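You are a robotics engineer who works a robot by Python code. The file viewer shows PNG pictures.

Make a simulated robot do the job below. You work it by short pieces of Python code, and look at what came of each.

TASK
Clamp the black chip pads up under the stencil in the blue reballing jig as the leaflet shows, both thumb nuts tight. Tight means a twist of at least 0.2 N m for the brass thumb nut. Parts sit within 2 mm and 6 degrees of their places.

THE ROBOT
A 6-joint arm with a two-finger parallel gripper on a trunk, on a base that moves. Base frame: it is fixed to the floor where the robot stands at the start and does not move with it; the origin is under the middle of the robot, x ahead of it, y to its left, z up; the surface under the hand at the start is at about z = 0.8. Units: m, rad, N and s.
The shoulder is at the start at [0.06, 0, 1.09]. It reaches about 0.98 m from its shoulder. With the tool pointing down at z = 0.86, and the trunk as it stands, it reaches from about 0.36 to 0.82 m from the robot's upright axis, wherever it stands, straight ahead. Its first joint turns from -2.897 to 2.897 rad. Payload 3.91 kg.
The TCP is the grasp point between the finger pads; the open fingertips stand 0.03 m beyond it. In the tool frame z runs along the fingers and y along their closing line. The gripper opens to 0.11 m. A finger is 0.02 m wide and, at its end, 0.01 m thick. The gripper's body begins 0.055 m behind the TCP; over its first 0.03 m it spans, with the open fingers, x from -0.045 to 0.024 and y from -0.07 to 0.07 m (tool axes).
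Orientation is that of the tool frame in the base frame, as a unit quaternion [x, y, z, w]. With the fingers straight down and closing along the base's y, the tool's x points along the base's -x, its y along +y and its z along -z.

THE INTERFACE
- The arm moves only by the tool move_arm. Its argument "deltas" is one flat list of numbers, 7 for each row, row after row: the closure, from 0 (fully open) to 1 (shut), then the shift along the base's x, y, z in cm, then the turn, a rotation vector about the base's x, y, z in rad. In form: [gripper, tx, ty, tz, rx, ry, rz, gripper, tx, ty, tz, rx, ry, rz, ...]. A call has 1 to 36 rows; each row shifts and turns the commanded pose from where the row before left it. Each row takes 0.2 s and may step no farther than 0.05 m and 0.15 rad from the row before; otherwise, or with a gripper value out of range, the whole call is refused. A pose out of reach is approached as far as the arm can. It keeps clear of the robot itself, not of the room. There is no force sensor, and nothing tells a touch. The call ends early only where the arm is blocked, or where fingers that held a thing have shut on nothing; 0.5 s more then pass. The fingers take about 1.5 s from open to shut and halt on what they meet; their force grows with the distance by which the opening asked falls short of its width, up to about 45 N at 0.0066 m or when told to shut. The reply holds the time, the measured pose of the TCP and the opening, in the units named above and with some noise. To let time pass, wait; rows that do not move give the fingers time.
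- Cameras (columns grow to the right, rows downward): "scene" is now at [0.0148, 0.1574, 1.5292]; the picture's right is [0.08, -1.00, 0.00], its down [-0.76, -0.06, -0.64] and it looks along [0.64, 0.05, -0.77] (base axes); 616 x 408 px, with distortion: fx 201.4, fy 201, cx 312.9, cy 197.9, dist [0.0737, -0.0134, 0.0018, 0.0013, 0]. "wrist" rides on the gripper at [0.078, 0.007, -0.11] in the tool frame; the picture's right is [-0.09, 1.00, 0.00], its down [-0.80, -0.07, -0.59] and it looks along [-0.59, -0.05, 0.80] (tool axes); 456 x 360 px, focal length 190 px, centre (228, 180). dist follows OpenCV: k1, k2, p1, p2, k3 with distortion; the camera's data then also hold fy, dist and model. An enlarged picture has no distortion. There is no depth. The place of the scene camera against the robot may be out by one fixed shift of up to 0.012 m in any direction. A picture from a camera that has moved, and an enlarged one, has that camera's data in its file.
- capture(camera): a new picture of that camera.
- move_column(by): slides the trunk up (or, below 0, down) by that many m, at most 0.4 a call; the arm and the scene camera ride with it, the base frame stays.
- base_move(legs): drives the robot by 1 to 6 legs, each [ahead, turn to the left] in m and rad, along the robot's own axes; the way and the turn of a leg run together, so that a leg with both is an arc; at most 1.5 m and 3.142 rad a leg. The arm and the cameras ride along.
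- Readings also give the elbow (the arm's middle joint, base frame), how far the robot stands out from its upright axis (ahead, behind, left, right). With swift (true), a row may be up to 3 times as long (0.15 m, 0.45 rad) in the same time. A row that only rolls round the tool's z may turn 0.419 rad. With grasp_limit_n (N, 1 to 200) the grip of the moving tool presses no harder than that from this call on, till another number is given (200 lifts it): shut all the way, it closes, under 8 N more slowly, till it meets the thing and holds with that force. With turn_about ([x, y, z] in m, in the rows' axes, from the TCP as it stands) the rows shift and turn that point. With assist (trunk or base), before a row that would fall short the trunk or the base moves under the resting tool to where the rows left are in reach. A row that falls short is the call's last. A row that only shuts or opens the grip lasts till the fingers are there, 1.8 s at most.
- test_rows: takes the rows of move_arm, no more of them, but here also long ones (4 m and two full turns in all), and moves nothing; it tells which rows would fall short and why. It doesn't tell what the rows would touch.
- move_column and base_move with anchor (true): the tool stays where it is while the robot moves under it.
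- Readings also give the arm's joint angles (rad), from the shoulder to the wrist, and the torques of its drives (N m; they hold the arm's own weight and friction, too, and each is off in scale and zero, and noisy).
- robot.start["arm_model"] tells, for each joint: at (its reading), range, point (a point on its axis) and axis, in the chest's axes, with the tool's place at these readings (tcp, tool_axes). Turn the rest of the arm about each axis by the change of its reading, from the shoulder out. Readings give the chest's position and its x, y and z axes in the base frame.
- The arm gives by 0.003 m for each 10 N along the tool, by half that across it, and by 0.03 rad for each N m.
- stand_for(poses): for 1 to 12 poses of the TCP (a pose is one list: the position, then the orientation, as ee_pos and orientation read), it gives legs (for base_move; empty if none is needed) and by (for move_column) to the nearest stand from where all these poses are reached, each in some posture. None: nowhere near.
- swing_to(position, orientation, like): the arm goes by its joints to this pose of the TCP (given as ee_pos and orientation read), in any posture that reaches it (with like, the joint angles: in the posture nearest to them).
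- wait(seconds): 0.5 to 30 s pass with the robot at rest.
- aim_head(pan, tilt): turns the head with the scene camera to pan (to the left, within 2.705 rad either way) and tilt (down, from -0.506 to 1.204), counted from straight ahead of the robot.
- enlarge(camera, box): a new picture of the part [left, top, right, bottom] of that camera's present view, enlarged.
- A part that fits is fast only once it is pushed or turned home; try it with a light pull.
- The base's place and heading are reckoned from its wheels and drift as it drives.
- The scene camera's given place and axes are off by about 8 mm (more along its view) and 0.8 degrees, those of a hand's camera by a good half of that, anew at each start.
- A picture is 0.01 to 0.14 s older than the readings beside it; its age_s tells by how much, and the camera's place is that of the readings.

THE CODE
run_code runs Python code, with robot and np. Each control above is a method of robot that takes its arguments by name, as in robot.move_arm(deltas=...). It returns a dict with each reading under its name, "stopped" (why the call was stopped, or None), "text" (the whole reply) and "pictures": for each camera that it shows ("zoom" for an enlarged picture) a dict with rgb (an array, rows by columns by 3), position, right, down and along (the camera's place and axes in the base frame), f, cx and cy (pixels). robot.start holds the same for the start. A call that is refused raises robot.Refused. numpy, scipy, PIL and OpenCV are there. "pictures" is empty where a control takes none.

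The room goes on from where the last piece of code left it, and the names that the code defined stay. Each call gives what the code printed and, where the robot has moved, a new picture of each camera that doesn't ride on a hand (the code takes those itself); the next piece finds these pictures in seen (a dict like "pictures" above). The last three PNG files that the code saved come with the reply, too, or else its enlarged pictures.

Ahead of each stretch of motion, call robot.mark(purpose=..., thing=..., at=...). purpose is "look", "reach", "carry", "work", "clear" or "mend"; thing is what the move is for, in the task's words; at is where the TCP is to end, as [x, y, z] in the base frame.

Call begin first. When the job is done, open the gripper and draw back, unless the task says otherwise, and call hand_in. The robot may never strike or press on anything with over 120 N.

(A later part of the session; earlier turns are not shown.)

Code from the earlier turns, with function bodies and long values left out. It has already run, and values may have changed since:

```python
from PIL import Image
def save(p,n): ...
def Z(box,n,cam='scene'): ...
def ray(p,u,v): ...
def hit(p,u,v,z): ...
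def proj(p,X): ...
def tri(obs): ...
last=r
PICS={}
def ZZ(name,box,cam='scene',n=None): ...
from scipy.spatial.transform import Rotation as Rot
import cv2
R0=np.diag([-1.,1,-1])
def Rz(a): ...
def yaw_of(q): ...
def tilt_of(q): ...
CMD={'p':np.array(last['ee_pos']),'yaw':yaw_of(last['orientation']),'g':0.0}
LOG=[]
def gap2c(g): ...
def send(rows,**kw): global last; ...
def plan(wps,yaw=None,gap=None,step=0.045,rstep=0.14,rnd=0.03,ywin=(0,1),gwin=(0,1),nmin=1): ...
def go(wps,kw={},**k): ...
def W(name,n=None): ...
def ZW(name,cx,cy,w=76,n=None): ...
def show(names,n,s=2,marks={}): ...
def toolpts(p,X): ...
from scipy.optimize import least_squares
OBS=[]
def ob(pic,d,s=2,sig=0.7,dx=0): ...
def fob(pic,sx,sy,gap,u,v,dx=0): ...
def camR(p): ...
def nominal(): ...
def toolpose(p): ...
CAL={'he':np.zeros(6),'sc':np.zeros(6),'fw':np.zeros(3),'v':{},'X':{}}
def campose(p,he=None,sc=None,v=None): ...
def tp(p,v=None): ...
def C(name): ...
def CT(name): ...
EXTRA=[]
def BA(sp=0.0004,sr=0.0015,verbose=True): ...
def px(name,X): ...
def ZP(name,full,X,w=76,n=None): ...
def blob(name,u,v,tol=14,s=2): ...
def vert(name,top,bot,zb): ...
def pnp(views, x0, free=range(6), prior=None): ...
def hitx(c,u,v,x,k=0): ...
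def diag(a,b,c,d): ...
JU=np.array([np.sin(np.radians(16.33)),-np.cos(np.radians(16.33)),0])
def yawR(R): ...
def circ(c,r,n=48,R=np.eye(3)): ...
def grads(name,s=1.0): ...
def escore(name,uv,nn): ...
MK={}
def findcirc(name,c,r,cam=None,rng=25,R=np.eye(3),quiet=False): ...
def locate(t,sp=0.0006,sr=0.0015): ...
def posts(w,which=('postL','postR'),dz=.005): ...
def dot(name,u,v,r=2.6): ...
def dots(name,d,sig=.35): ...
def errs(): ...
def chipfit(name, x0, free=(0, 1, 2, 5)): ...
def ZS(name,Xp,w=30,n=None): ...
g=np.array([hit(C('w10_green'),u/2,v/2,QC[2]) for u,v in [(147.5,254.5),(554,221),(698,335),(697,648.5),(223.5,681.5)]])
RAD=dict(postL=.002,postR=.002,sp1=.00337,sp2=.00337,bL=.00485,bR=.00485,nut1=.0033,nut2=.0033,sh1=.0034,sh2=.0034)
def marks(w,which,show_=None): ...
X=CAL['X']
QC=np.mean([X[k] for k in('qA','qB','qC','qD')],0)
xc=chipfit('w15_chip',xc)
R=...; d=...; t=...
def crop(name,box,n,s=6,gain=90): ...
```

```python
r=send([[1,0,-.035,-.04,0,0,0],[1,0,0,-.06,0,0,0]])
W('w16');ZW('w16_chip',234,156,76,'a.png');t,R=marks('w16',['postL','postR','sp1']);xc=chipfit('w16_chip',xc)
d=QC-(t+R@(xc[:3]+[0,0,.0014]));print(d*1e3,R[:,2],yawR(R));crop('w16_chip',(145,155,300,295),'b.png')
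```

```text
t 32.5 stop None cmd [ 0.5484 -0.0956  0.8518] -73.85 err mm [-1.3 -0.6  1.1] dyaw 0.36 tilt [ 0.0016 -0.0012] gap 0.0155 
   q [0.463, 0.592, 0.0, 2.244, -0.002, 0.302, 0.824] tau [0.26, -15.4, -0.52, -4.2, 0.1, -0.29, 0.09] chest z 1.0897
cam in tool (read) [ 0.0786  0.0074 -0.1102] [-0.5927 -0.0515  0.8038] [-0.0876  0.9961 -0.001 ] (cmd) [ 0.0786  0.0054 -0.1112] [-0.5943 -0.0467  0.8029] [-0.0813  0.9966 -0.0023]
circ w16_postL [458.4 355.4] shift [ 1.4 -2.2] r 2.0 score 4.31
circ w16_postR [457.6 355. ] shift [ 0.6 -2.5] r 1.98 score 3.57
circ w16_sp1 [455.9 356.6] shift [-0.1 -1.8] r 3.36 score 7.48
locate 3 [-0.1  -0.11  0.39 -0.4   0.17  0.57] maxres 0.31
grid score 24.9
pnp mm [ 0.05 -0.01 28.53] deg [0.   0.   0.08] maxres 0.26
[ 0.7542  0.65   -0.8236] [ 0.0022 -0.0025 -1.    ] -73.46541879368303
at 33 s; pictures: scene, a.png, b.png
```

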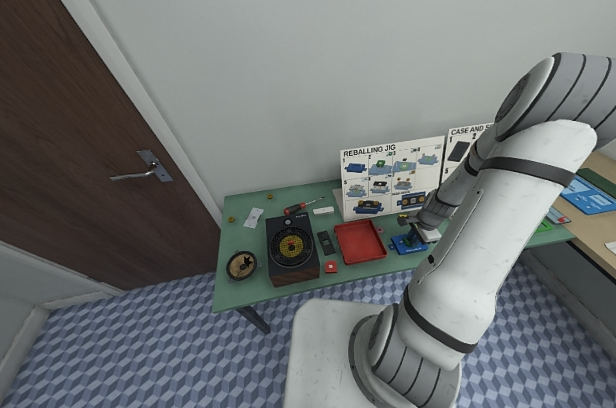

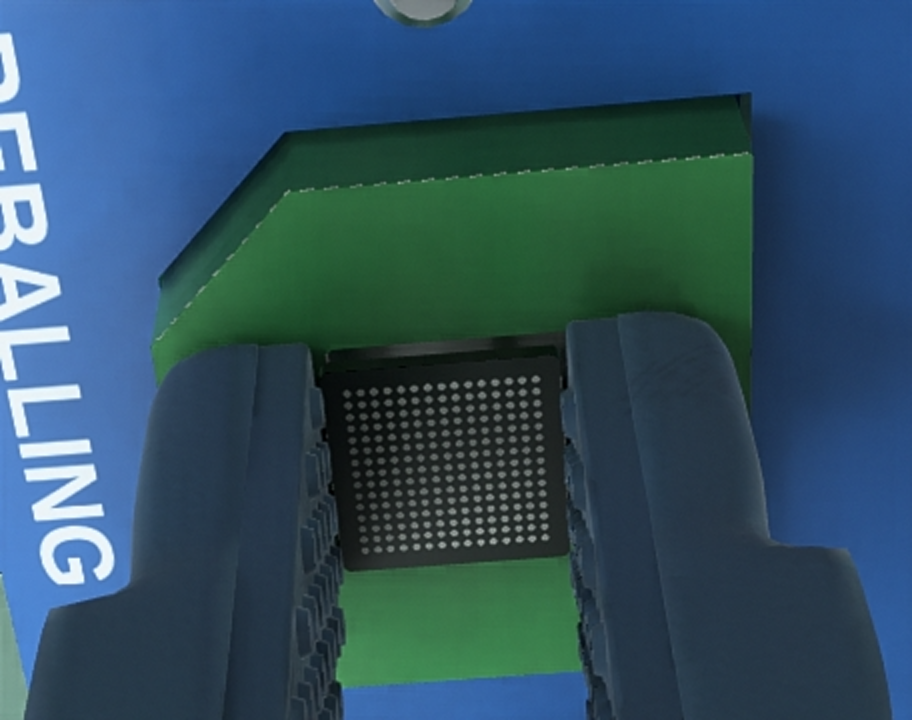

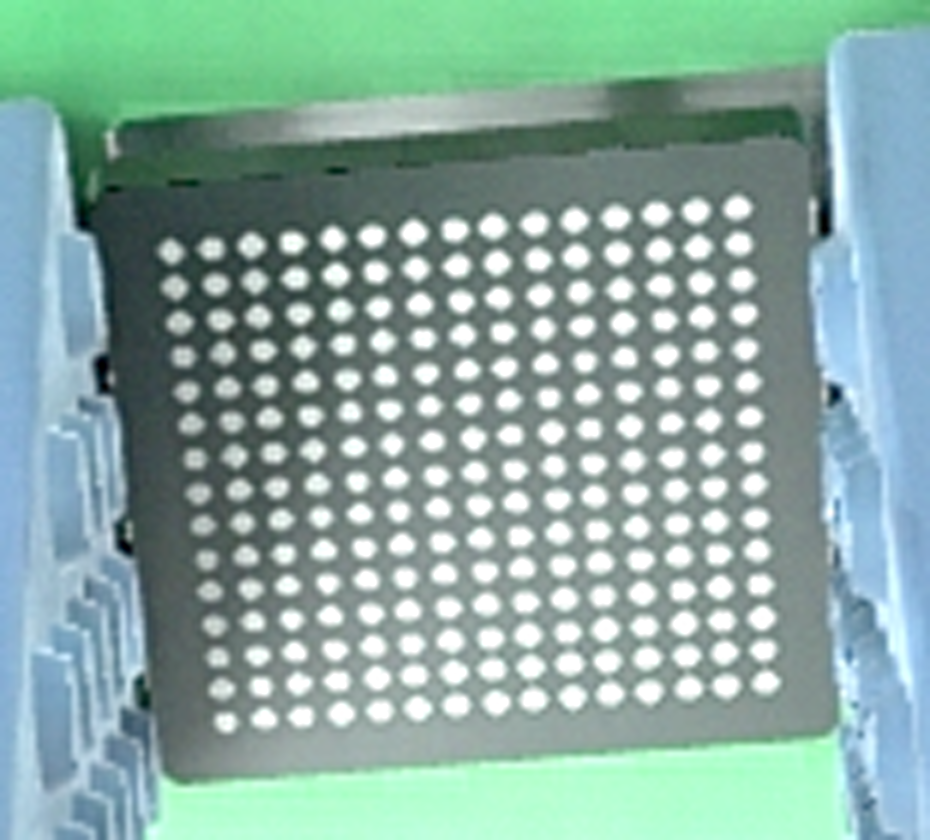

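```python
NM2=np.array([[9.7,-20,0],[20,-9.7,0],[20,20,0],[8.33,-8.33,0]])*1e-3
xn=pnp([(CT('w16_chip'),NM2,[(153,346),(290,192.5),(753,153),(327,350.5)])],[0,0,.0308,0,0,0],free=(0,1,2,5))
pnp([(CT('w15_chip'),NM2,[(139,354),(275,200),(737,160),(314,358)])],[0,0,.0308,0,0,0],free=(0,1,2,5))
t,R=tp(PICS['w16']);d=R@(xn[:3]-xc[:3]);print(d*1e3)
rows=[[1,0,0,.05,0,0,0],[1,0,0,.06,0,0,0]]+[[1,d[0]*100*w,d[1]*100*w,0,0,0,0] for w in(.2,.3,.3,.15)]
r=send(rows)
W('w17');ZW('w17_chip',234,156,76,'a.png');t,R=marks('w17',['postL','postR','sp1']);xc=chipfit('w17_chip',xc)
d=QC-(t+R@(xc[:3]+[0,0,.0014]));print(d*1e3,R[:,2],yawR(R));crop('w17_chip',(145,155,300,295),'b.png')
```

```text
pnp mm [-0.05  0.9  31.22] deg [0.   0.   0.12] maxres 0.88
pnp mm [-0.43 -0.05 31.1 ] deg [ 0.    0.   -0.05] maxres 0.84
[ 0.9072  0.1522 -2.6902]
t 33.8 stop None cmd [ 0.5492 -0.0954  0.8529] -73.85 err mm [-0.8 -1.2  1. ] dyaw 0.36 tilt [ 0.0016 -0.0012] gap 0.0155 
   q [0.461, 0.592, 0.0, 2.243, -0.003, 0.304, 0.826] tau [-0.26, -16.56, -0.64, -3.72, 0.09, 0.0, 0.13] chest z 1.0897
cam in tool (read) [ 0.0792  0.0072 -0.1088] [-0.5921 -0.0514  0.8042] [-0.0882  0.9961 -0.0012] (cmd) [ 0.0785  0.0054 -0.1097] [-0.5937 -0.0467  0.8033] [-0.0819  0.9967 -0.0025]
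circ w17_postL [453.4 347.5] shift [-1.1 -6.4] r 2.0 score 4.63
circ w17_postR [452.8 346.4] shift [-1.9 -6.8] r 1.99 score 3.45
circ w17_sp1 [451.1 350.2] shift [-2.4 -5.1] r 3.35 score 7.4
locate 3 [ 0.24 -0.28  0.97 -1.33  0.47  1.19] maxres 0.94
grid score 24.9
pnp mm [ 0.05 -0.01 28.53] deg [0.   0.   0.08] maxres 0.27
[-0.4584  0.6662 -0.9461] [ 0.0021 -0.0027 -1.    ] -73.45839750375465
at 34 s; pictures: scene, a.png, b.png
```

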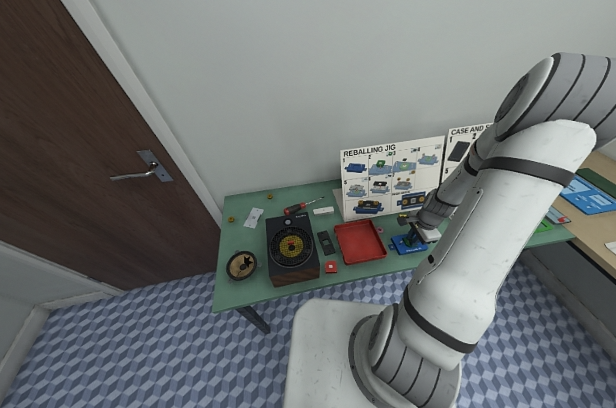

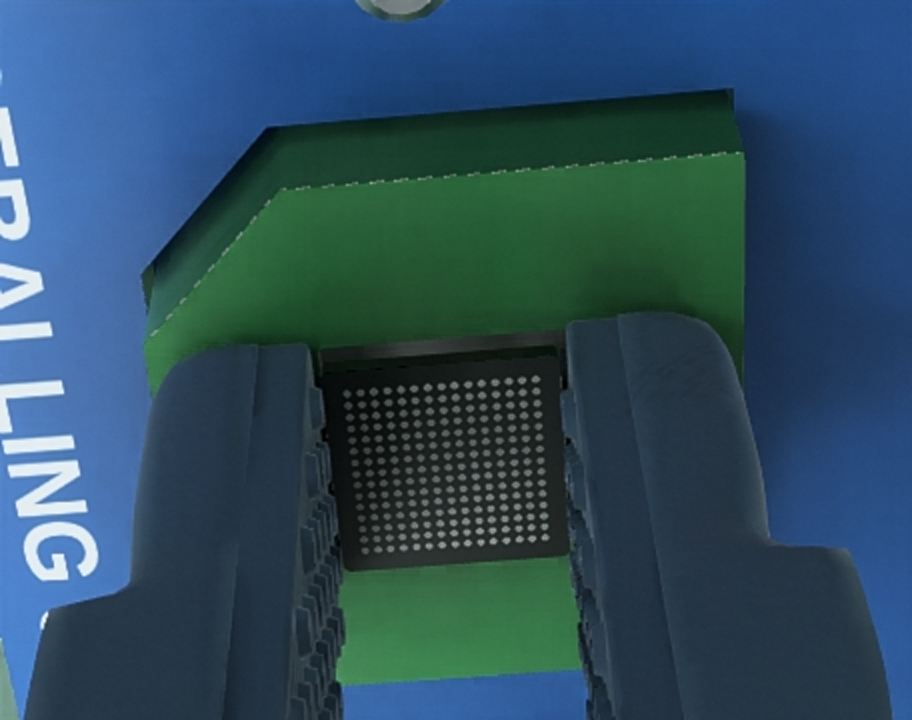

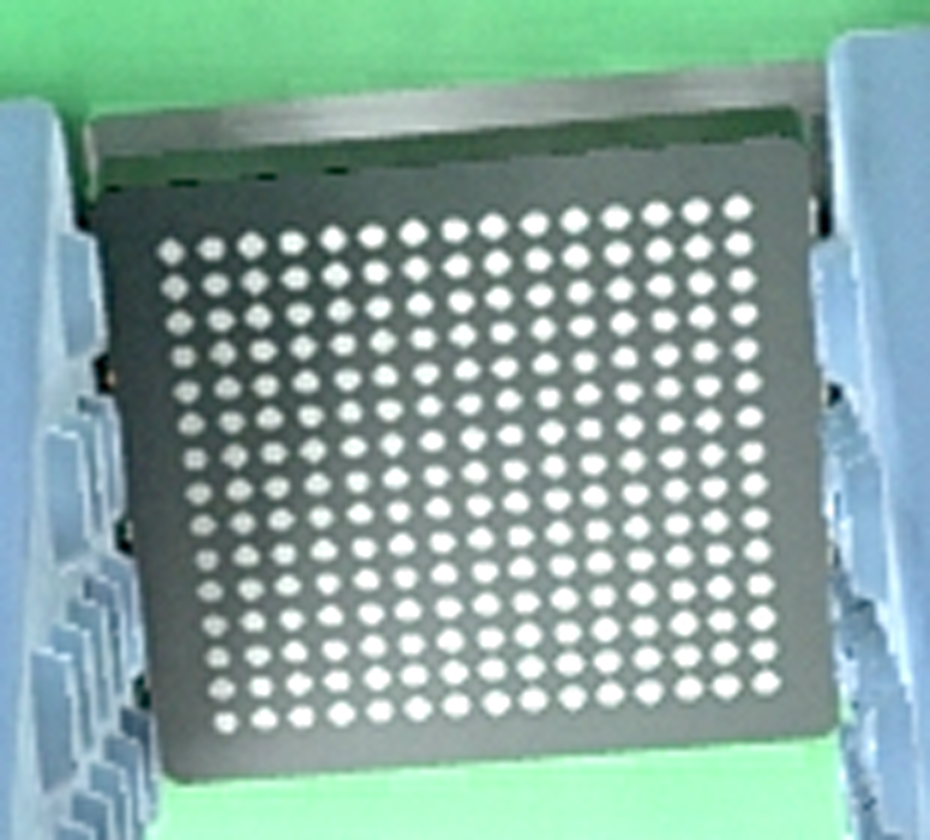

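```python
def edgefit(name,segs,x0,free=(0,1,2,5),cam=None,rng=(6,3,2),pr=True):
    cam=cam or CT(name);x=np.array(x0,float);free=list(free)
    M=[];T=[];I=[]
    for i,(a,b) in enumerate(segs):
        a=np.array(a)*1e-3;b=np.array(b)*1e-3;n=max(3,int(np.linalg.norm(b-a)/.0004))
        for s in np.linspace(0,1,n): M.append(a+(b-a)*s);T.append((b-a)/np.linalg.norm(b-a));I.append(i)
    M=np.array(M);T=np.array(T);I=np.array(I)
    P_=lambda x,M:proj(cam,M@Rot.from_rotvec(x[3:]).as_matrix().T+x[:3])
    for rg in rng:
        U=P_(x,M);tg=P_(x,M+T*1e-4)-U;nn=np.c_[tg[:,1],-tg[:,0]];nn/=np.linalg.norm(nn,axis=1)[:,None]
        o=np.arange(-rg,rg+.01,.1);Q=U[:,None]+nn[:,None]*o[None,:,None]
        s=escore(name,Q[:,:,None,:],np.broadcast_to(nn[:,None,None,:],Q[:,:,None,:].shape));E=U+nn*o[s.argmax(1)][:,None]
        def f(y):
            z=x.copy();z[free]=y;return ((P_(z,M)-E)*nn).sum(1)
        sol=least_squares(f,x[free],x_scale=1e-3,loss='soft_l1',f_scale=.4);x[free]=sol.x
    if pr: print('edge mm',np.round(x[:3]*1e3,2),'deg',np.round(np.degrees(x[3:]),2),'seg res',[round(float(np.median(sol.fun[I==i])),2) for i in range(len(segs))])
    return x
NS=[((20,-9,0),(20,19,0)),((10.3,-19.4,0),(19.4,-10.3,0)),((19,20,0),(7,20,0)),((-20,-7,0),(-20,7,0)),((9,-20,0),(7,-20,0)),((8.33,-7,0),(8.33,7,0))]
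for k in('w15_chip','w16_chip','w17_chip'): xn=edgefit(k,NS,[0,.0003,.031,0,0,0])
edgefit('w10_green',[((20,-19,0),(20,9,0)),((10.3,19.4,0),(19.4,10.3,0)),((9,20,0),(-19,20,0)),((-20,-19,0),(-20,19,0)),((19,-20,0),(-19,-20,0)),((8.33,-7,0),(8.33,7,0)),((7,8.33,0),(-7,8.33,0)),((7,-8.33,0),(-7,-8.33,0))],[0.0006,0,.0244,0,0,0])
print(xc*1e3)
```

```text
edge mm [-0.25 -0.1  30.9 ] deg [ 0.    0.   -0.05] seg res [-0.16, 0.17, 0.01, -0.08, 0.2, 0.33]
edge mm [ 0.25  0.91 30.75] deg [ 0.    0.   -0.07] seg res [-0.05, 0.06, -0.0, -0.02, 0.57, -0.01]
edge mm [ 0.4   0.35 30.81] deg [0.   0.   0.12] seg res [-0.01, 0.08, -0.05, -0.09, 0.42, 0.0]
edge mm [ 1.1   0.09 23.19] deg [0.   0.   0.03] seg res [-0.2, -0.6, 0.1, -0.0, -0.0, -0.2, 0.0, -0.6]
[ 0.0513 -0.0054 28.5313  0.      0.      1.4649]
at 34 s; pictures: none, as the robot has not moved
```

```python
d=R@(xn[:3]-xc[:3]);print(d*1e3)
r=send([[1,0,0,.03,0,0,0]]+[[1,d[0]*100*w,d[1]*100*w,0,0,0,0] for w in(.2,.3,.3,.15)])
W('w18');ZW('w18_chip',234,156,76,'a.png');xn=edgefit('w18_chip',NS,[0,0,.031,0,0,0]);xc=chipfit('w18_chip',xc);crop('w18_chip',(145,155,300,295),'b.png')
```

```text
[ 0.2509  0.4278 -2.2745]
t 34.9 stop None cmd [ 0.5495 -0.095   0.8532] -73.85 err mm [-1.1 -1.7  0.7] dyaw 0.36 tilt [ 0.0016 -0.0012] gap 0.0155 
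   q [0.461, 0.592, 0.0, 2.243, -0.003, 0.304, 0.826] tau [-0.28, -16.75, -0.68, -3.53, 0.05, 0.05, 0.13] chest z 1.0897
cam in tool (read) [ 0.0793  0.0072 -0.1088] [-0.5922 -0.0512  0.8042] [-0.0883  0.9961 -0.0015] (cmd) [ 0.0782  0.0051 -0.1094] [-0.5938 -0.0465  0.8033] [-0.082   0.9966 -0.0028]
edge mm [ 0.41  0.34 30.78] deg [0.   0.   0.15] seg res [-0.03, 0.04, -0.05, -0.09, 0.31, 0.1]
grid score 24.9
pnp mm [ 0.05 -0.01 28.53] deg [0.   0.   0.08] maxres 0.26
at 35 s; pictures: scene, a.png, b.png
```

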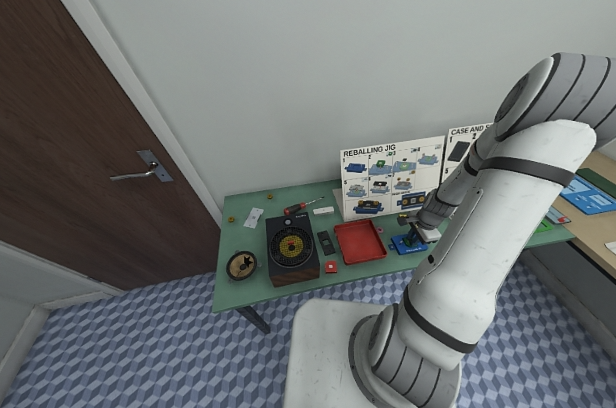

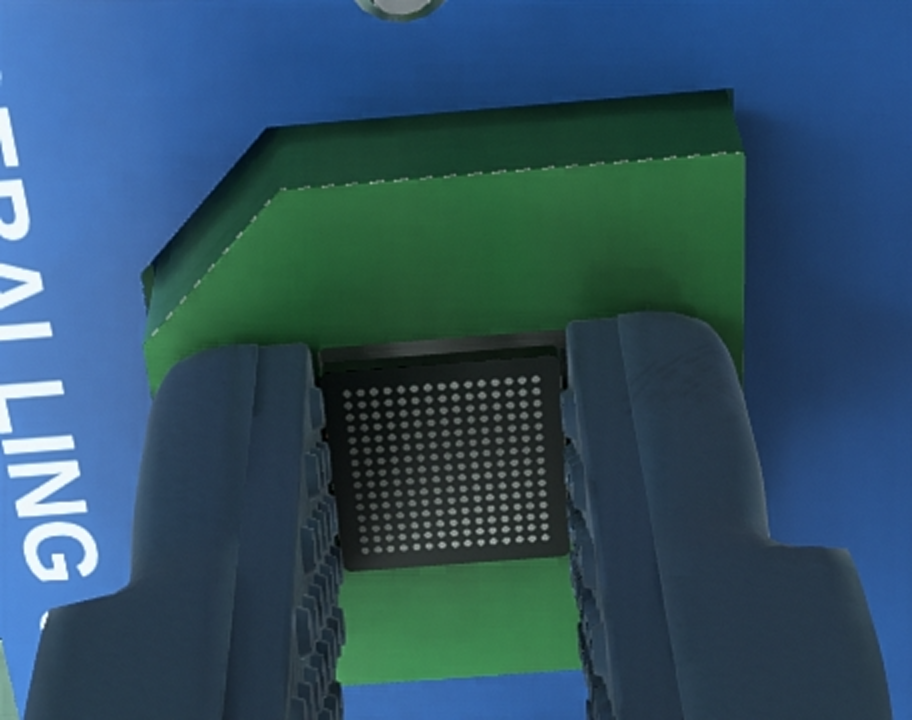

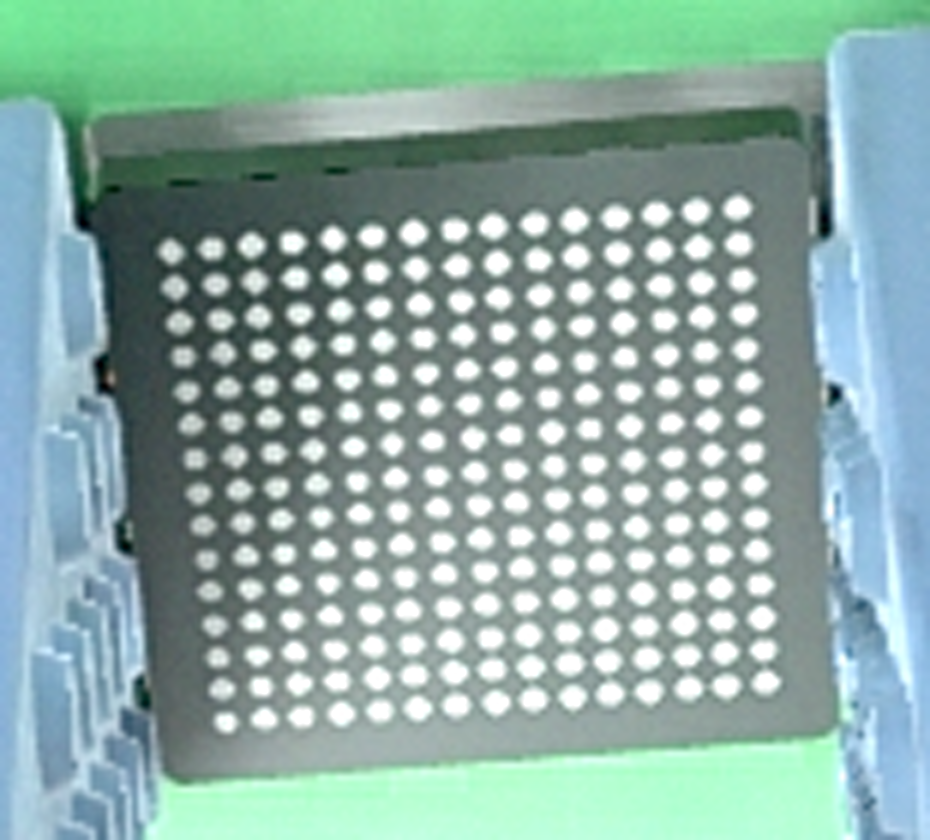

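```python
AM=robot.start['arm_model'];Q0=np.array(AM['at']);PT=np.array(AM['point']);AX=np.array(AM['axis']);JJ=[0,1,3,4,5,6]
def FK(q):
    R=np.eye(3);t=np.zeros(3)
    for j in JJ:
        Rj=Rot.from_rotvec(AX[j]/np.linalg.norm(AX[j])*(q[j]-Q0[j])).as_matrix();t=t+R@(PT[j]-Rj@PT[j]);R=R@Rj
    return t+R@AM['tcp'],R@np.array(AM['tool_axes']).T
CHP=np.array([0.1274,0.082,1.0900]);CHR=Rz(.0024)
def FKw(q): t,R=FK(q);return CHP+CHR@t,CHR@R
def IK(p,R,q0):
    def f(y):
        q=np.zeros(7);q[JJ]=y;t,Rr=FKw(q);return np.r_[t-p,.3*Rot.from_matrix(Rr@R.T).as_rotvec()]
    s=least_squares(f,np.array(q0)[JJ]);q=np.zeros(7);q[JJ]=s.x;return q
ST=np.radians(.1)
for L in LOG:
    qr=np.array(L['r']['joint angles']);qc=IK(L['p'],Rz(L['yaw'])@R0,qr)
    print(L['r']['time_s'],np.round(qc[JJ]/ST,2),np.round(qr[JJ]/ST,1),np.round((np.round(qr/ST)-qc/ST)[JJ],1),np.array(L['r']['joint torques'])[JJ],L['r']['chest position'],L['r']['elbow'])
print(Q0/ST)
```

```text
7.3 [-383.52  310.16  952.78    0.    537.16  834.85] [-382.2  310.   950.    -1.7  540.9  835.9] [ 1.5 -0.2 -2.8 -2.   3.8  1.1] [ -0.66 -19.89  -7.9    0.06   0.05   0.09] [0.1274, 0.082, 1.0903] [0.3733, 0.2287, 1.4118]
9.1 [-386.62  477.21  895.96    0.    426.93 1101.95] [-386.2  477.8  893.2    0.   432.  1101.8] [ 0.6  0.8 -3.  -0.   5.1  0. ] [ -0.18 -23.89  -6.41   0.07   0.     0.1 ] [0.1274, 0.0821, 1.0903] [0.4366, 0.2835, 1.3291]
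10.7 [-315.35  532.59  816.08    0.    451.43  916.68] [-315.1  532.3  814.2    0.   457.2  913.9] [ 0.3 -0.6 -2.1 -0.   5.6 -2.7] [ -0.28 -25.32  -6.64  -0.03   0.     0.19] [0.1277, 0.0823, 1.0903] [0.4757, 0.2616, 1.3013]
12.8 [-313.51  557.4   808.46    0.    434.25  911.34] [-312.8  555.2  810.2   -1.7  434.9  915. ] [ 0.5 -2.4  1.5 -2.   0.7  3.7] [ -0.37 -24.67  -6.34   0.07   0.12   0.17] [0.1275, 0.0821, 1.0903] [0.4869, 0.2674, 1.2841]
16.8 [ 259.82  186.92 1276.44   -0.    336.74  477.51] [ 261.3  186.2 1273.1   -2.9  343.2  476.1] [ 1.2 -0.9 -3.4 -3.   6.3 -1.5] [ -0.56 -14.87  -5.89  -0.04   0.02   0.21] [0.1276, 0.082, 1.0903] [0.3334, 0.0064, 1.4583]
20.1 [ 261.12  323.57 1287.74    0.    188.79 -422.79] [ 261.3  320.3 1288.    -2.9  190.8 -422.3] [-0.1 -3.6  0.3 -3.   2.2  0.8] [ -0.3  -16.99  -3.61  -0.01  -0.01   0.21] [0.125, 0.0817, 1.0897] [0.4062, -0.0262, 1.4085]
21.1 [ 261.59  340.45 1282.63    0.    177.03 -422.26] [ 261.8  336.9 1282.3   -4.   181.1 -422.3] [ 0.4 -3.4 -0.6 -4.   4.   0.3] [  0.34 -16.72  -4.13   0.13   0.04   0.13] [0.1253, 0.0816, 1.0897] [0.4145, -0.0295, 1.4018]
21.8 [ 261.15  342.17 1284.13    0.    173.8  -421.82] [ 261.8  339.2 1284.    -4.   177.  -422.3] [ 0.8 -3.2 -0.1 -4.   3.2 -0.2] [ -0.5  -16.64  -4.01   0.01   0.01   0.18] [0.1253, 0.0815, 1.0897] [0.4131, -0.0301, 1.399]
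22.9 [ 261.1   351.55 1283.16    0.    165.39 -421.77] [ 261.8  347.8 1282.9   -2.9  169.  -422.3] [ 0.9 -3.6 -0.2 -3.   3.6 -0.2] [ -0.54 -16.87  -3.7   -0.04   0.03   0.17] [0.1253, 0.0815, 1.0897] [0.4198, -0.0309, 1.398]
23.6 [ 261.1   353.03 1282.99    0.    164.08 -421.77] [ 261.8  350.1 1282.9   -4.   166.7 -422.3] [ 0.9 -3.   0.  -4.   2.9 -0.2] [ -0.29 -16.91  -3.83  -0.04   0.13   0.18] [0.1253, 0.0815, 1.0896] [0.4212, -0.0318, 1.3948]
26.9 [ 106.6   346.27 1249.86    0.    203.97  594.73] [ 107.1  343.8 1250.2   -1.7  209.1  595.9] [ 0.4 -2.3  0.1 -2.   5.   1.3] [ -0.25 -17.68  -3.75   0.13   0.02   0.11] [0.1252, 0.0816, 1.0897] [0.4397, 0.0337, 1.3944]
27.9 [ 107.59  367.11 1247.04   -0.    185.95  589.74] [ 107.7  365.  1246.2   -2.9  190.8  590.1] [ 0.4 -2.1 -1.  -3.   5.1  0.3] [ -0.56 -18.06  -3.67  -0.05   0.01   0.2 ] [0.1253, 0.0816, 1.0897] [0.4486, 0.0322, 1.3901]
28.8 [ 107.59  367.54 1246.99    0.    185.57  589.74] [ 107.7  365.  1247.9   -2.9  190.2  590.1] [ 0.4 -2.5  1.  -3.   4.4  0.3] [ -0.33 -17.38  -3.84   0.08   0.12   0.17] [0.1252, 0.0816, 1.0897] [0.4486, 0.0322, 1.3901]
31.2 [ 262.08  335.48 1286.03    0.    178.59  475.74] [ 263.   331.7 1288.    -1.1  178.2  473.8] [ 0.9 -3.5  2.  -1.  -0.6 -1.7] [ -0.48 -17.2   -3.41  -0.05  -0.02   0.19] [0.1253, 0.0816, 1.0897] [0.4109, -0.0276, 1.4059]
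32.0 [ 262.98  342.01 1284.94    0.    173.15  476.85] [ 263.   338.  1285.7   -1.7  174.2  473.8] [ 0.  -4.   1.1 -2.   0.8 -2.8] [ -0.44 -17.22  -3.42  -0.04   0.13   0.17] [0.1253, 0.0816, 1.0897] [0.4146, -0.0312, 1.4015]
32.5 [ 263.43  343.59 1284.53    0.    171.99  476.4 ] [ 265.3  339.2 1285.7   -1.1  173.   472.1] [ 1.6 -4.6  1.5 -1.   1.  -4.4] [  0.26 -15.4   -4.2    0.1   -0.29   0.09] [0.125, 0.0816, 1.0897] [0.4161, -0.0309, 1.4004]
33.8 [ 262.7   342.41 1283.45    0.    174.24  477.13] [ 264.1  339.2 1285.1   -1.7  174.2  473.3] [ 1.3 -3.4  1.5 -2.  -0.2 -4.1] [ -0.26 -16.56  -3.72   0.09   0.     0.13] [0.1252, 0.0816, 1.0897] [0.4142, -0.0309, 1.3983]
34.9 [ 262.03  341.99 1283.43    0.    174.68  477.8 ] [ 264.1  339.2 1285.1   -1.7  174.2  473.3] [ 2.  -3.   1.6 -2.  -0.7 -4.8] [ -0.28 -16.75  -3.53   0.05   0.05   0.13] [0.1252, 0.0816, 1.0897] [0.4142, -0.0309, 1.3983]
[-337.5008   -5.2025    0.     1187.0024    0.      618.3017  337.3977]
at 35 s; pictures: none, as the robot has not moved
```

```python
r=send([[1,.016,.028,0,0,0,0]])
W('w19');ZW('w19_chip',234,156,76);xn=edgefit('w19_chip',NS,[0,0,.031,0,0,0]);xc=chipfit('w19_chip',xc);crop('w19_chip',(145,155,300,295),'b.png')
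```

```text
t 35.2 stop None cmd [ 0.5496 -0.0948  0.8532] -73.85 err mm [-1.2 -1.9  0.7] dyaw 0.36 tilt [ 0.0016 -0.0012] gap 0.0155 
   q [0.461, 0.592, 0.0, 2.243, -0.003, 0.304, 0.826] tau [-0.23, -16.54, -0.6, -3.55, 0.06, 0.03, 0.14] chest z 1.0897
cam in tool (read) [ 0.0793  0.0072 -0.1088] [-0.5922 -0.0512  0.8042] [-0.0883  0.9961 -0.0016] (cmd) [ 0.078   0.0049 -0.1094] [-0.5938 -0.0465  0.8033] [-0.082   0.9966 -0.0029]
edge mm [ 0.4   0.35 30.79] deg [0.   0.   0.13] seg res [-0.03, 0.05, -0.05, -0.08, 0.36, 0.1]
grid score 24.9
pnp mm [ 0.05 -0.01 28.53] deg [0.   0.   0.08] maxres 0.26
at 35 s; pictures: scene, b.png
```

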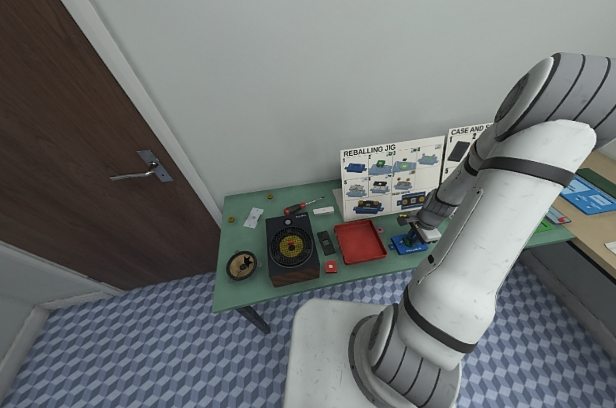

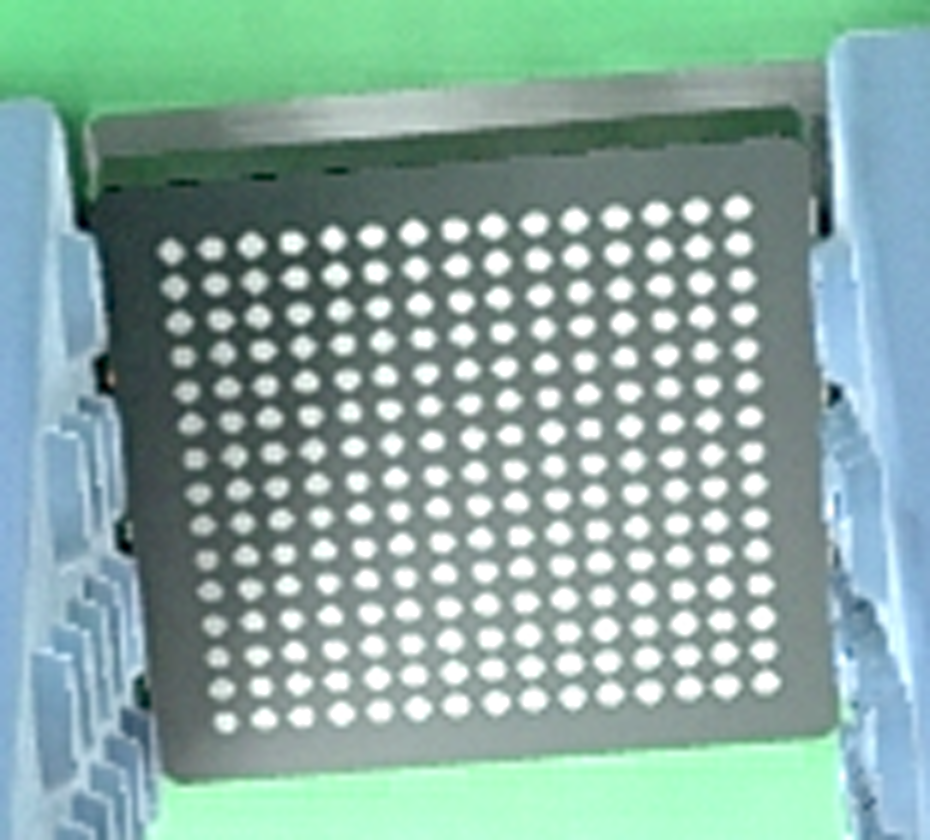

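```python
def wait(s=.5):
    global last
    r=robot.wait(seconds=s);last=r;print(r['time_s'],r['joint angles'],r['joint torques'],r['finger_gap']);return r
wait()
W('w20');ZW('w20_chip',234,156,76);xn=edgefit('w20_chip',NS,[0,0,.031,0,0,0]);xc=chipfit('w20_chip',xc);crop('w20_chip',(145,155,300,295),'b.png')
```

```text
35.7 [0.461, 0.592, 0.0, 2.243, -0.003, 0.304, 0.826] [-0.09, -16.8, -0.52, -3.49, 0.01, 0.09, 0.15] 0.0155
cam in tool (read) [ 0.0792  0.0072 -0.1088] [-0.5922 -0.0512  0.8042] [-0.0883  0.9961 -0.0016] (cmd) [ 0.078   0.0049 -0.1094] [-0.5938 -0.0465  0.8033] [-0.082   0.9966 -0.0029]
edge mm [ 0.4   0.35 30.8 ] deg [0.   0.   0.14] seg res [-0.01, 0.12, -0.05, -0.07, 0.35, 0.1]
grid score 24.9
pnp mm [ 0.05 -0.01 28.53] deg [0.   0.   0.08] maxres 0.26
at 36 s; pictures: scene, b.png
```

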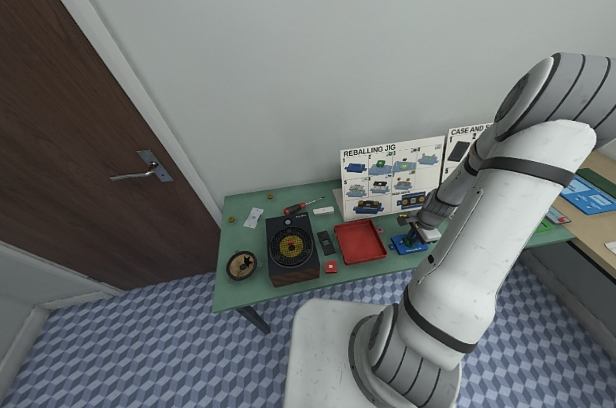

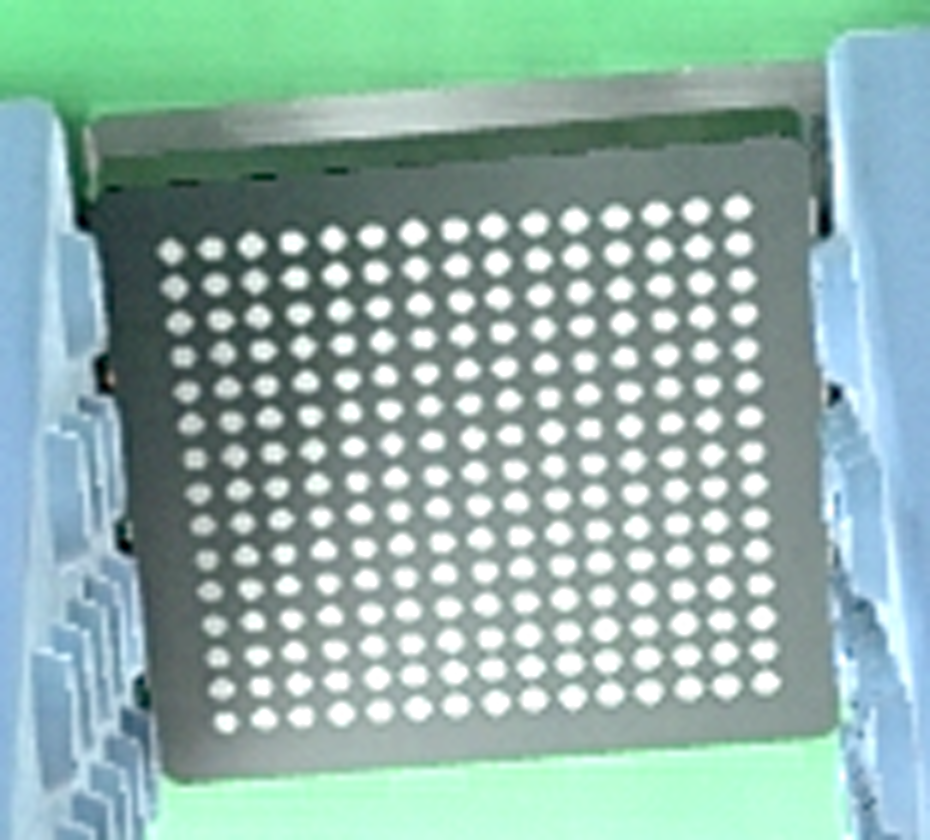

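```python
robot.mark(purpose='clear',thing='black chip',at=list(CMD['p']))
r=send([[gap2c(.024),0,0,0,0,0,0]])
W('w21');ZW('w21_chip',234,156,76,'a.png');xn=edgefit('w21_chip',NS[:4]+NS[5:],[0,0,.031,0,0,0]);xc2=chipfit('w21_chip',xc+[0,0,.002,0,0,0]);xc2=chipfit('w21_chip',xc2,range(6));crop('w21_chip',(145,150,300,295),'b.png')
```

```text
t 36.5 stop None cmd [ 0.5496 -0.0948  0.8532] -73.85 err mm [-1.  -1.8  0.7] dyaw -0.05 tilt [0.0028 0.0004] gap 0.0235 
   q [0.461, 0.592, 0.0, 2.243, -0.003, 0.305, 0.834] tau [0.08, -16.64, -0.68, -3.27, 0.05, 0.1, 0.13] chest z 1.0897
cam in tool (read) [ 0.0798  0.0068 -0.1107] [-0.5952 -0.0526  0.8018] [-0.0873  0.9962  0.0005] (cmd) [ 0.0783  0.0051 -0.1114] [-0.5955 -0.0508  0.8017] [-0.0881  0.9961 -0.0023]
edge mm [ 0.44 -0.52 30.84] deg [ 0.    0.   -0.45] seg res [-0.02, -0.07, -0.04, 0.01, -0.01]
grid score 25.0
pnp mm [ 0.39 -0.5  30.84] deg [ 0.    0.   -1.09] maxres 0.27
grid score 25.0
pnp mm [ 0.44 -0.49 30.75] deg [ 0.09  0.16 -1.07] maxres 0.24
at 37 s; pictures: scene, a.png, b.png
```

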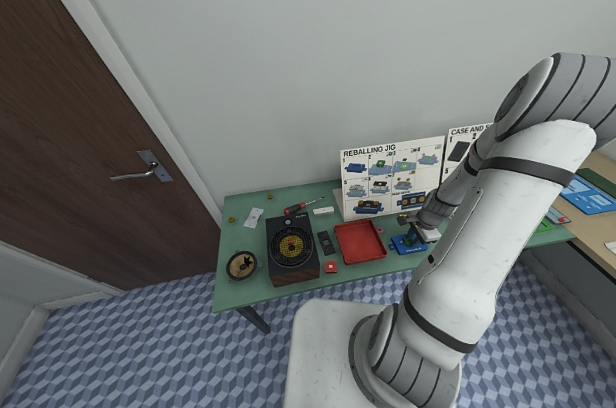

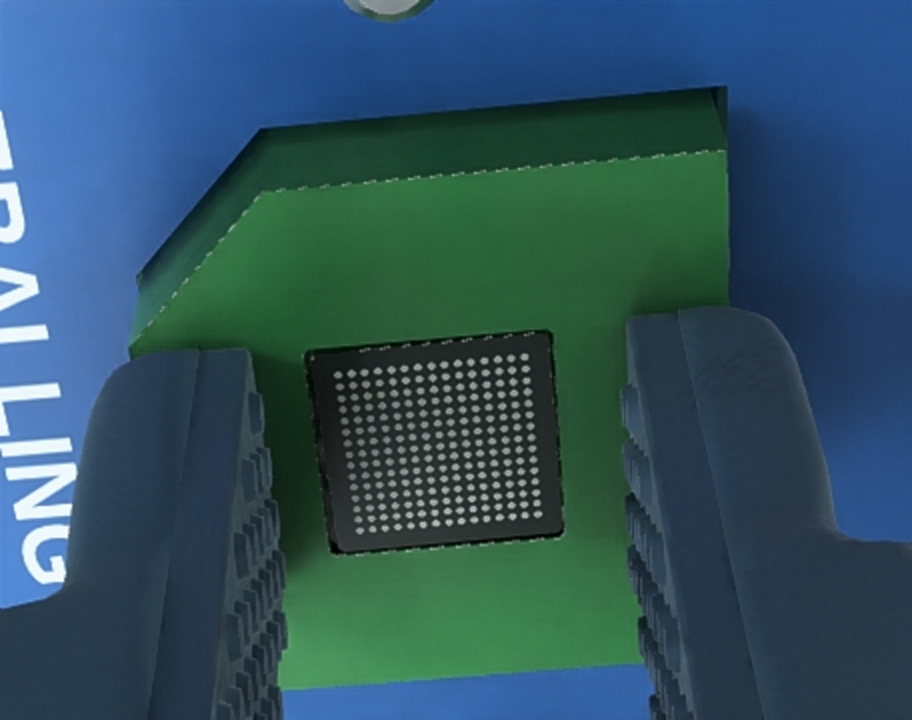

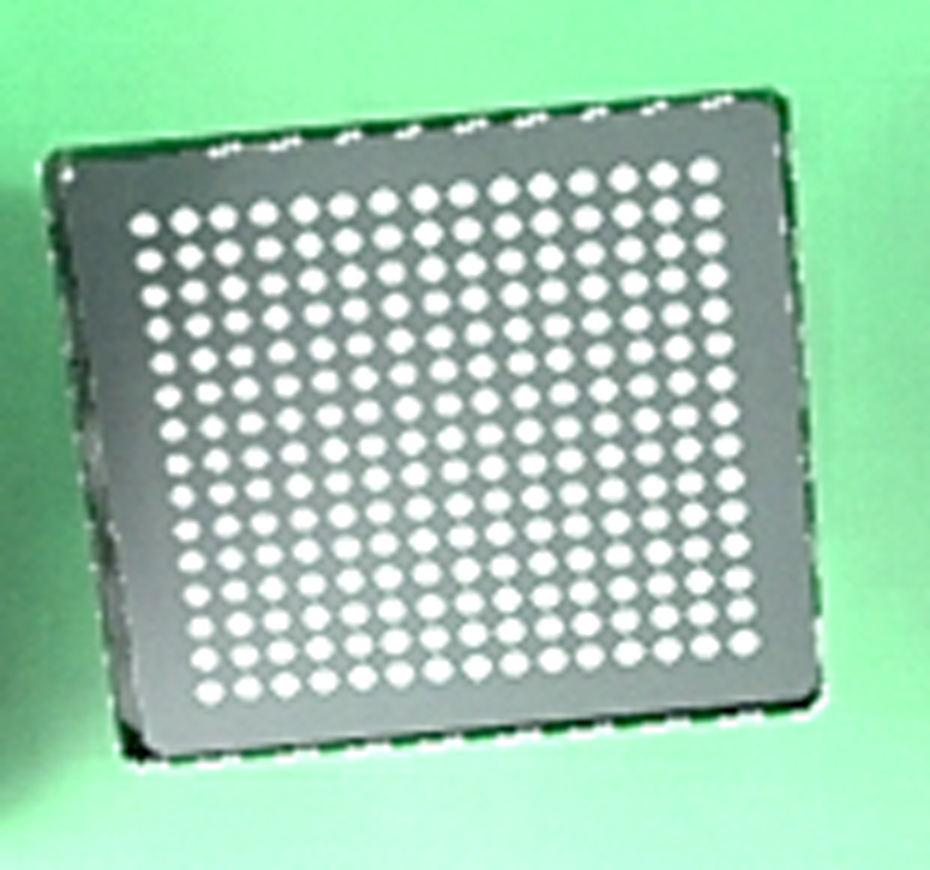

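```python
X=CAL['X']
dd=[((hit(C('w6'),u/2,v/2,.8)-X[k])@JU).round(4) for u,v in [(135,455),(40,337)] for k in('sp1','sp2')];print('rack',dd)
assert min(dd)>.05
OFF=np.array([-.0006,-.0003,.0008])
s=X['sp2'].copy();tgt=s+[0,0,.0245+.018]-OFF
robot.mark(purpose='reach',thing='white spacer',at=list(s+[0,0,.0245]))
r=go([[CMD['p'][0],CMD['p'][1],.89],[tgt[0],tgt[1],.89],tgt],gap=.028,rnd=.018,step=.035,yaw=-73.6,gwin=(.15,1))
W('w22','c.png');t,R=marks('w22',['sp2','postR','postL'],'a.png');print((s-(t+R@[0,0,.0245]))*1e3)
```

```text
rack [np.float64(0.138), np.float64(0.1147), np.float64(0.1329), np.float64(0.1095)]
t 38.3 stop None cmd [ 0.5599 -0.2134  0.849 ] -73.6 err mm [-1.2  0.5  0.7] dyaw 0.18 tilt [ 0.0016 -0.0012] gap 0.0278 
   q [0.675, 0.691, 0.0, 2.012, 0.0, 0.436, 0.609] tau [-0.04, -20.11, -0.65, -4.45, -0.04, -0.03, 0.17] chest z 1.0897
cam in tool (read) [ 0.0777  0.0068 -0.1085] [-0.5923 -0.0526  0.804 ] [-0.0871  0.9962  0.001 ] (cmd) [ 0.0787  0.0055 -0.1091] [-0.5937 -0.0498  0.8031] [-0.084   0.9964 -0.0003]
circ w22_sp2 [442.4 351.7] shift [-6.8 -3.9] r 3.37 score 7.07
circ w22_postR [427.9 346.5] shift [-14.   -6.6] r 2.0 score 4.74
circ w22_postL [  406.4 -4529. ] shift [-25. -25.] r 2.0 score 0.0
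locate 3 [ 1.29 -0.19  0.3  -2.04  4.31  1.23] maxres 2.18
[ -0.2028  -0.179  -16.7613]
at 38 s; pictures: scene, c.png, a.png
```

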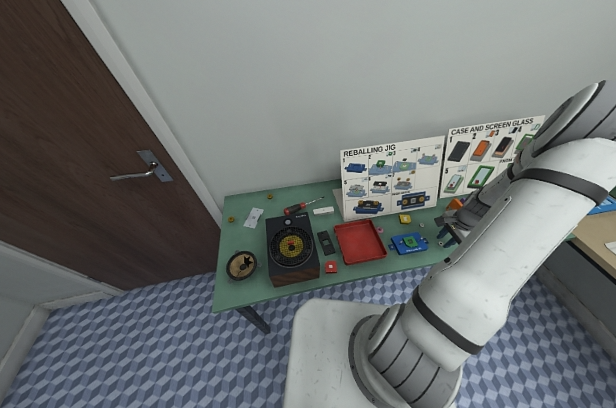

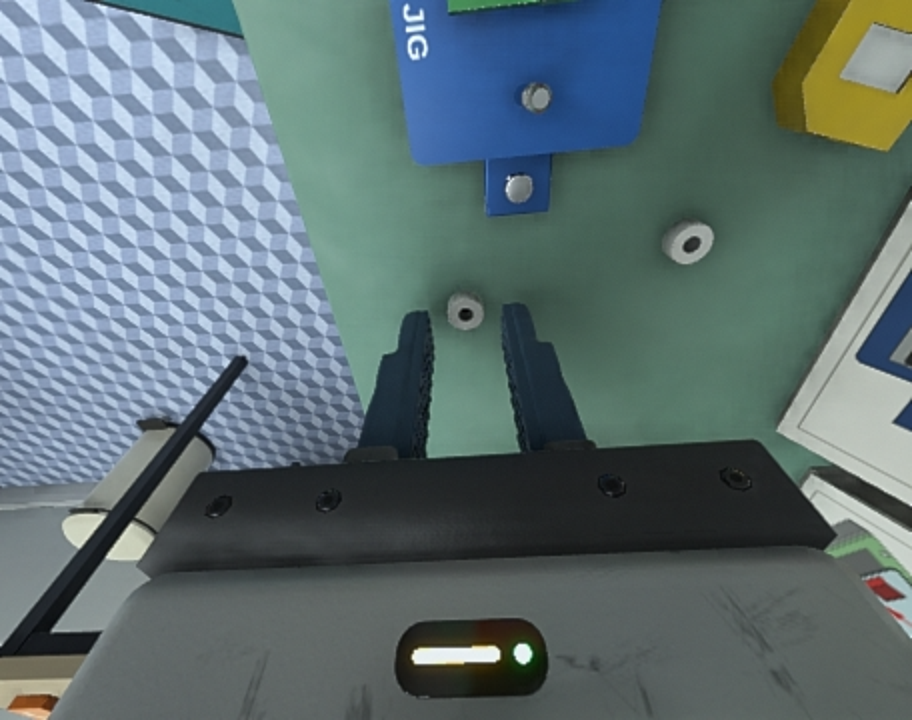

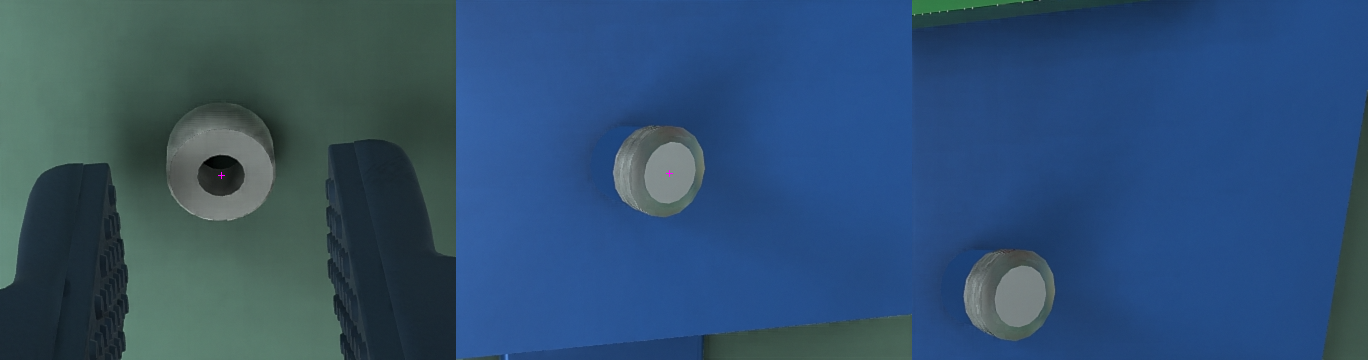

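```python
OBS[:]=[o for o in OBS if o[0]!='w22_postL']
t,R=marks('w22',['sp1'])
BA(sp=.0008,verbose=False);X=CAL['X'];print(X['sp1'],X['sp2'],X['postL'],X['postR'])
t,R=tp(PICS['w22']);d=X['sp2']-(t+R@[0,0,.0247]);print(d*1e3)
assert np.abs(d[:2]).max()<.002 and -.019<d[2]<-.015
rows=np.vstack([plan([CMD['p']+d],step=.012),[1,0,0,0,0,0,0]])
r=send(rows,grasp_limit_n=10)
W('w23');ZW('w23_h',234,165,76,'a.png')
```

```text
circ w22_sp1 [447.2 356.9] shift [-4.1 -1.9] r 3.4 score 6.64
locate 3 [ 1.04 -0.21  0.69  3.44  0.12 -0.16] maxres 0.82
cost 55.3 n 273 he [ 3.96 -3.61  5.8   5.21 -5.73  1.81] sd [0.25 0.18 0.53 1.18 1.08 0.84] 
sc [ 6.1  1.7  0.7 -4.1 -1.6  3.3] fw [-0.32  0.65 -0.02]
[ 0.6389 -0.1662  0.8069] [ 0.5592 -0.2139  0.8069] [ 0.5369 -0.0565  0.8427] [ 0.5594 -0.1332  0.8427]
[  0.0007  -0.418  -17.0956]
t 40.6 stop None cmd [ 0.5599 -0.2138  0.8319] -73.6 err mm [-2.7 -0.7  0.7] dyaw 0.18 tilt [ 0.0016 -0.0012] gap 0.0144 
   q [0.675, 0.728, 0.0, 2.007, -0.002, 0.405, 0.611] tau [-0.39, -19.35, -0.52, -4.6, 0.03, -0.01, 0.14] chest z 1.0897
cam in tool (read) [ 0.0773  0.0082 -0.1094] [-0.5929 -0.0533  0.8036] [-0.0872  0.9962  0.0017] (cmd) [ 0.0776  0.005  -0.11  ] [-0.5943 -0.0505  0.8027] [-0.0841  0.9965  0.0004]
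at 41 s; pictures: scene, a.png
```

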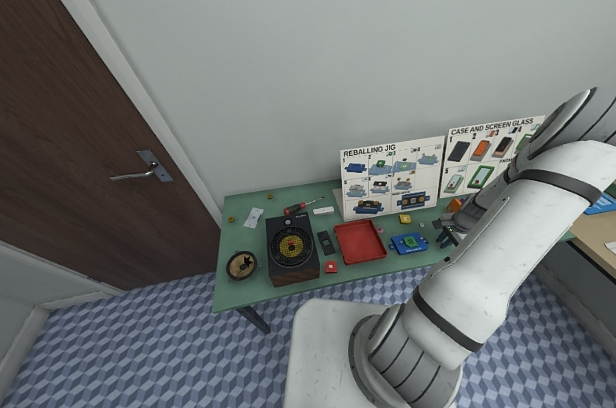

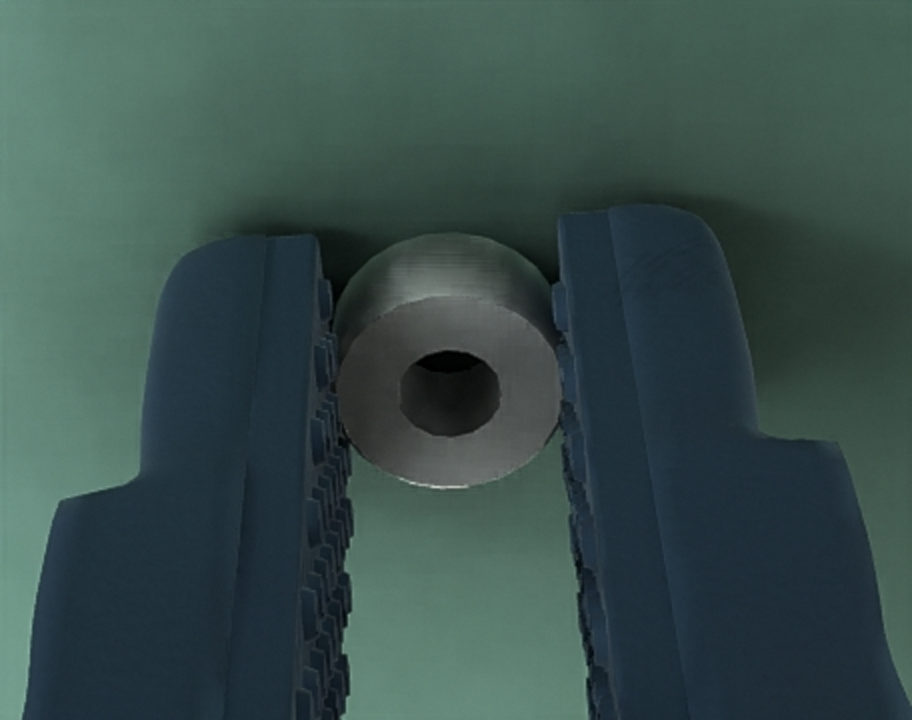

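```python
t,R=marks('w23',['sp1','postR'])
uv=findcirc('w23_h',t+R@[0,0,.0247],.00337);hs=R.T@(hit(C('w23_h'),uv[0]/2,uv[1]/2,X['sp2'][2])-t);print('in hand',hs*1e3)
print(findcirc('w23_h',hs,.0076,cam=CT('w23_h'),rng=3),vert('w23_h',(445,295),(445,233),.799))
OFF=np.array([-.0007,-.0002,.0008]);Rc=Rz(CMD['yaw'])@R0
tgt=X['postR']+[0,0,.003]-Rc@(hs+[0,0,.008])-OFF
robot.mark(purpose='carry',thing='white spacer',at=[X['postR'][0],X['postR'][1],.848])
r=go([[CMD['p'][0],CMD['p'][1],.895],[tgt[0],tgt[1],.895],tgt],rnd=.03,step=.03)
W('w24','c.png');ZW('w24_h',234,160,76,'a.png');findcirc('w24_h',hs,.00337,cam=CT('w24_h'));t,R=marks('w24',['postL','bL','sp1'],'b.png');d=X['postR']-(t+R@(hs+[0,0,.008]));print(d*1e3,R[:,2])
```

```text
circ w23_sp1 [431.4 374.7] shift [-12.4   7.2] r 3.4 score 6.76
circ w23_postR [424.  395.2] shift [-16.   17.4] r 1.98 score 4.57
locate 2 [ 0.67  1.13  0.29  0.14 -0.14  0.27] maxres 0.03
circ w23_h [450.  394.3] shift [0.2 2.1] r 3.39 score 5.85
in hand [-0.8474 -0.022  25.5142]
circ w23_h [449.7 395.6] shift [-0.1  0.7] r 7.66 score 3.7
(np.float64(449.70604230284704), np.float64(395.6095221224887)) (array([-0.0001, -0.    ,  0.0083]), array([ 0.5571, -0.207 ,  0.799 ]))
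t 42.4 stop None cmd [ 0.5599 -0.1322  0.8785] -73.6 err mm [-1.2 -0.9  0.7] dyaw 0.18 tilt [ 0.0016 -0.0012] gap 0.0144 
   q [0.525, 0.562, 0.0, 2.164, -0.005, 0.414, 0.763] tau [0.0, -17.63, -0.47, -4.66, 0.12, 0.16, 0.08] chest z 1.0897
cam in tool (read) [ 0.0798  0.0079 -0.1101] [-0.5923 -0.0548  0.8038] [-0.0877  0.9961  0.0031] (cmd) [ 0.0795  0.0061 -0.1107] [-0.5938 -0.052   0.8029] [-0.0846  0.9964  0.0018]
circ w24_h [450.  453.7] shift [ 0.  -0.3] r 3.44 score 5.28
circ w24_postL [444.8 345.8] shift [-5.5 -7.4] r 2.05 score 7.09
circ w24_bL [446.4 -47.4] shift [ -5.  -13.6] r 4.74 score 2.31
circ w24_sp1 [453.4 358.5] shift [-1.3 -0.9] r 3.39 score 7.3
locate 3 [ 0.65 -0.35 -1.09 -5.35 -1.36  0.87] maxres 0.69
[ 0.1295 -0.6458 -2.054 ] [-0.0002 -0.0082 -1.    ]
at 42 s; pictures: scene, c.png, a.png, b.png
```

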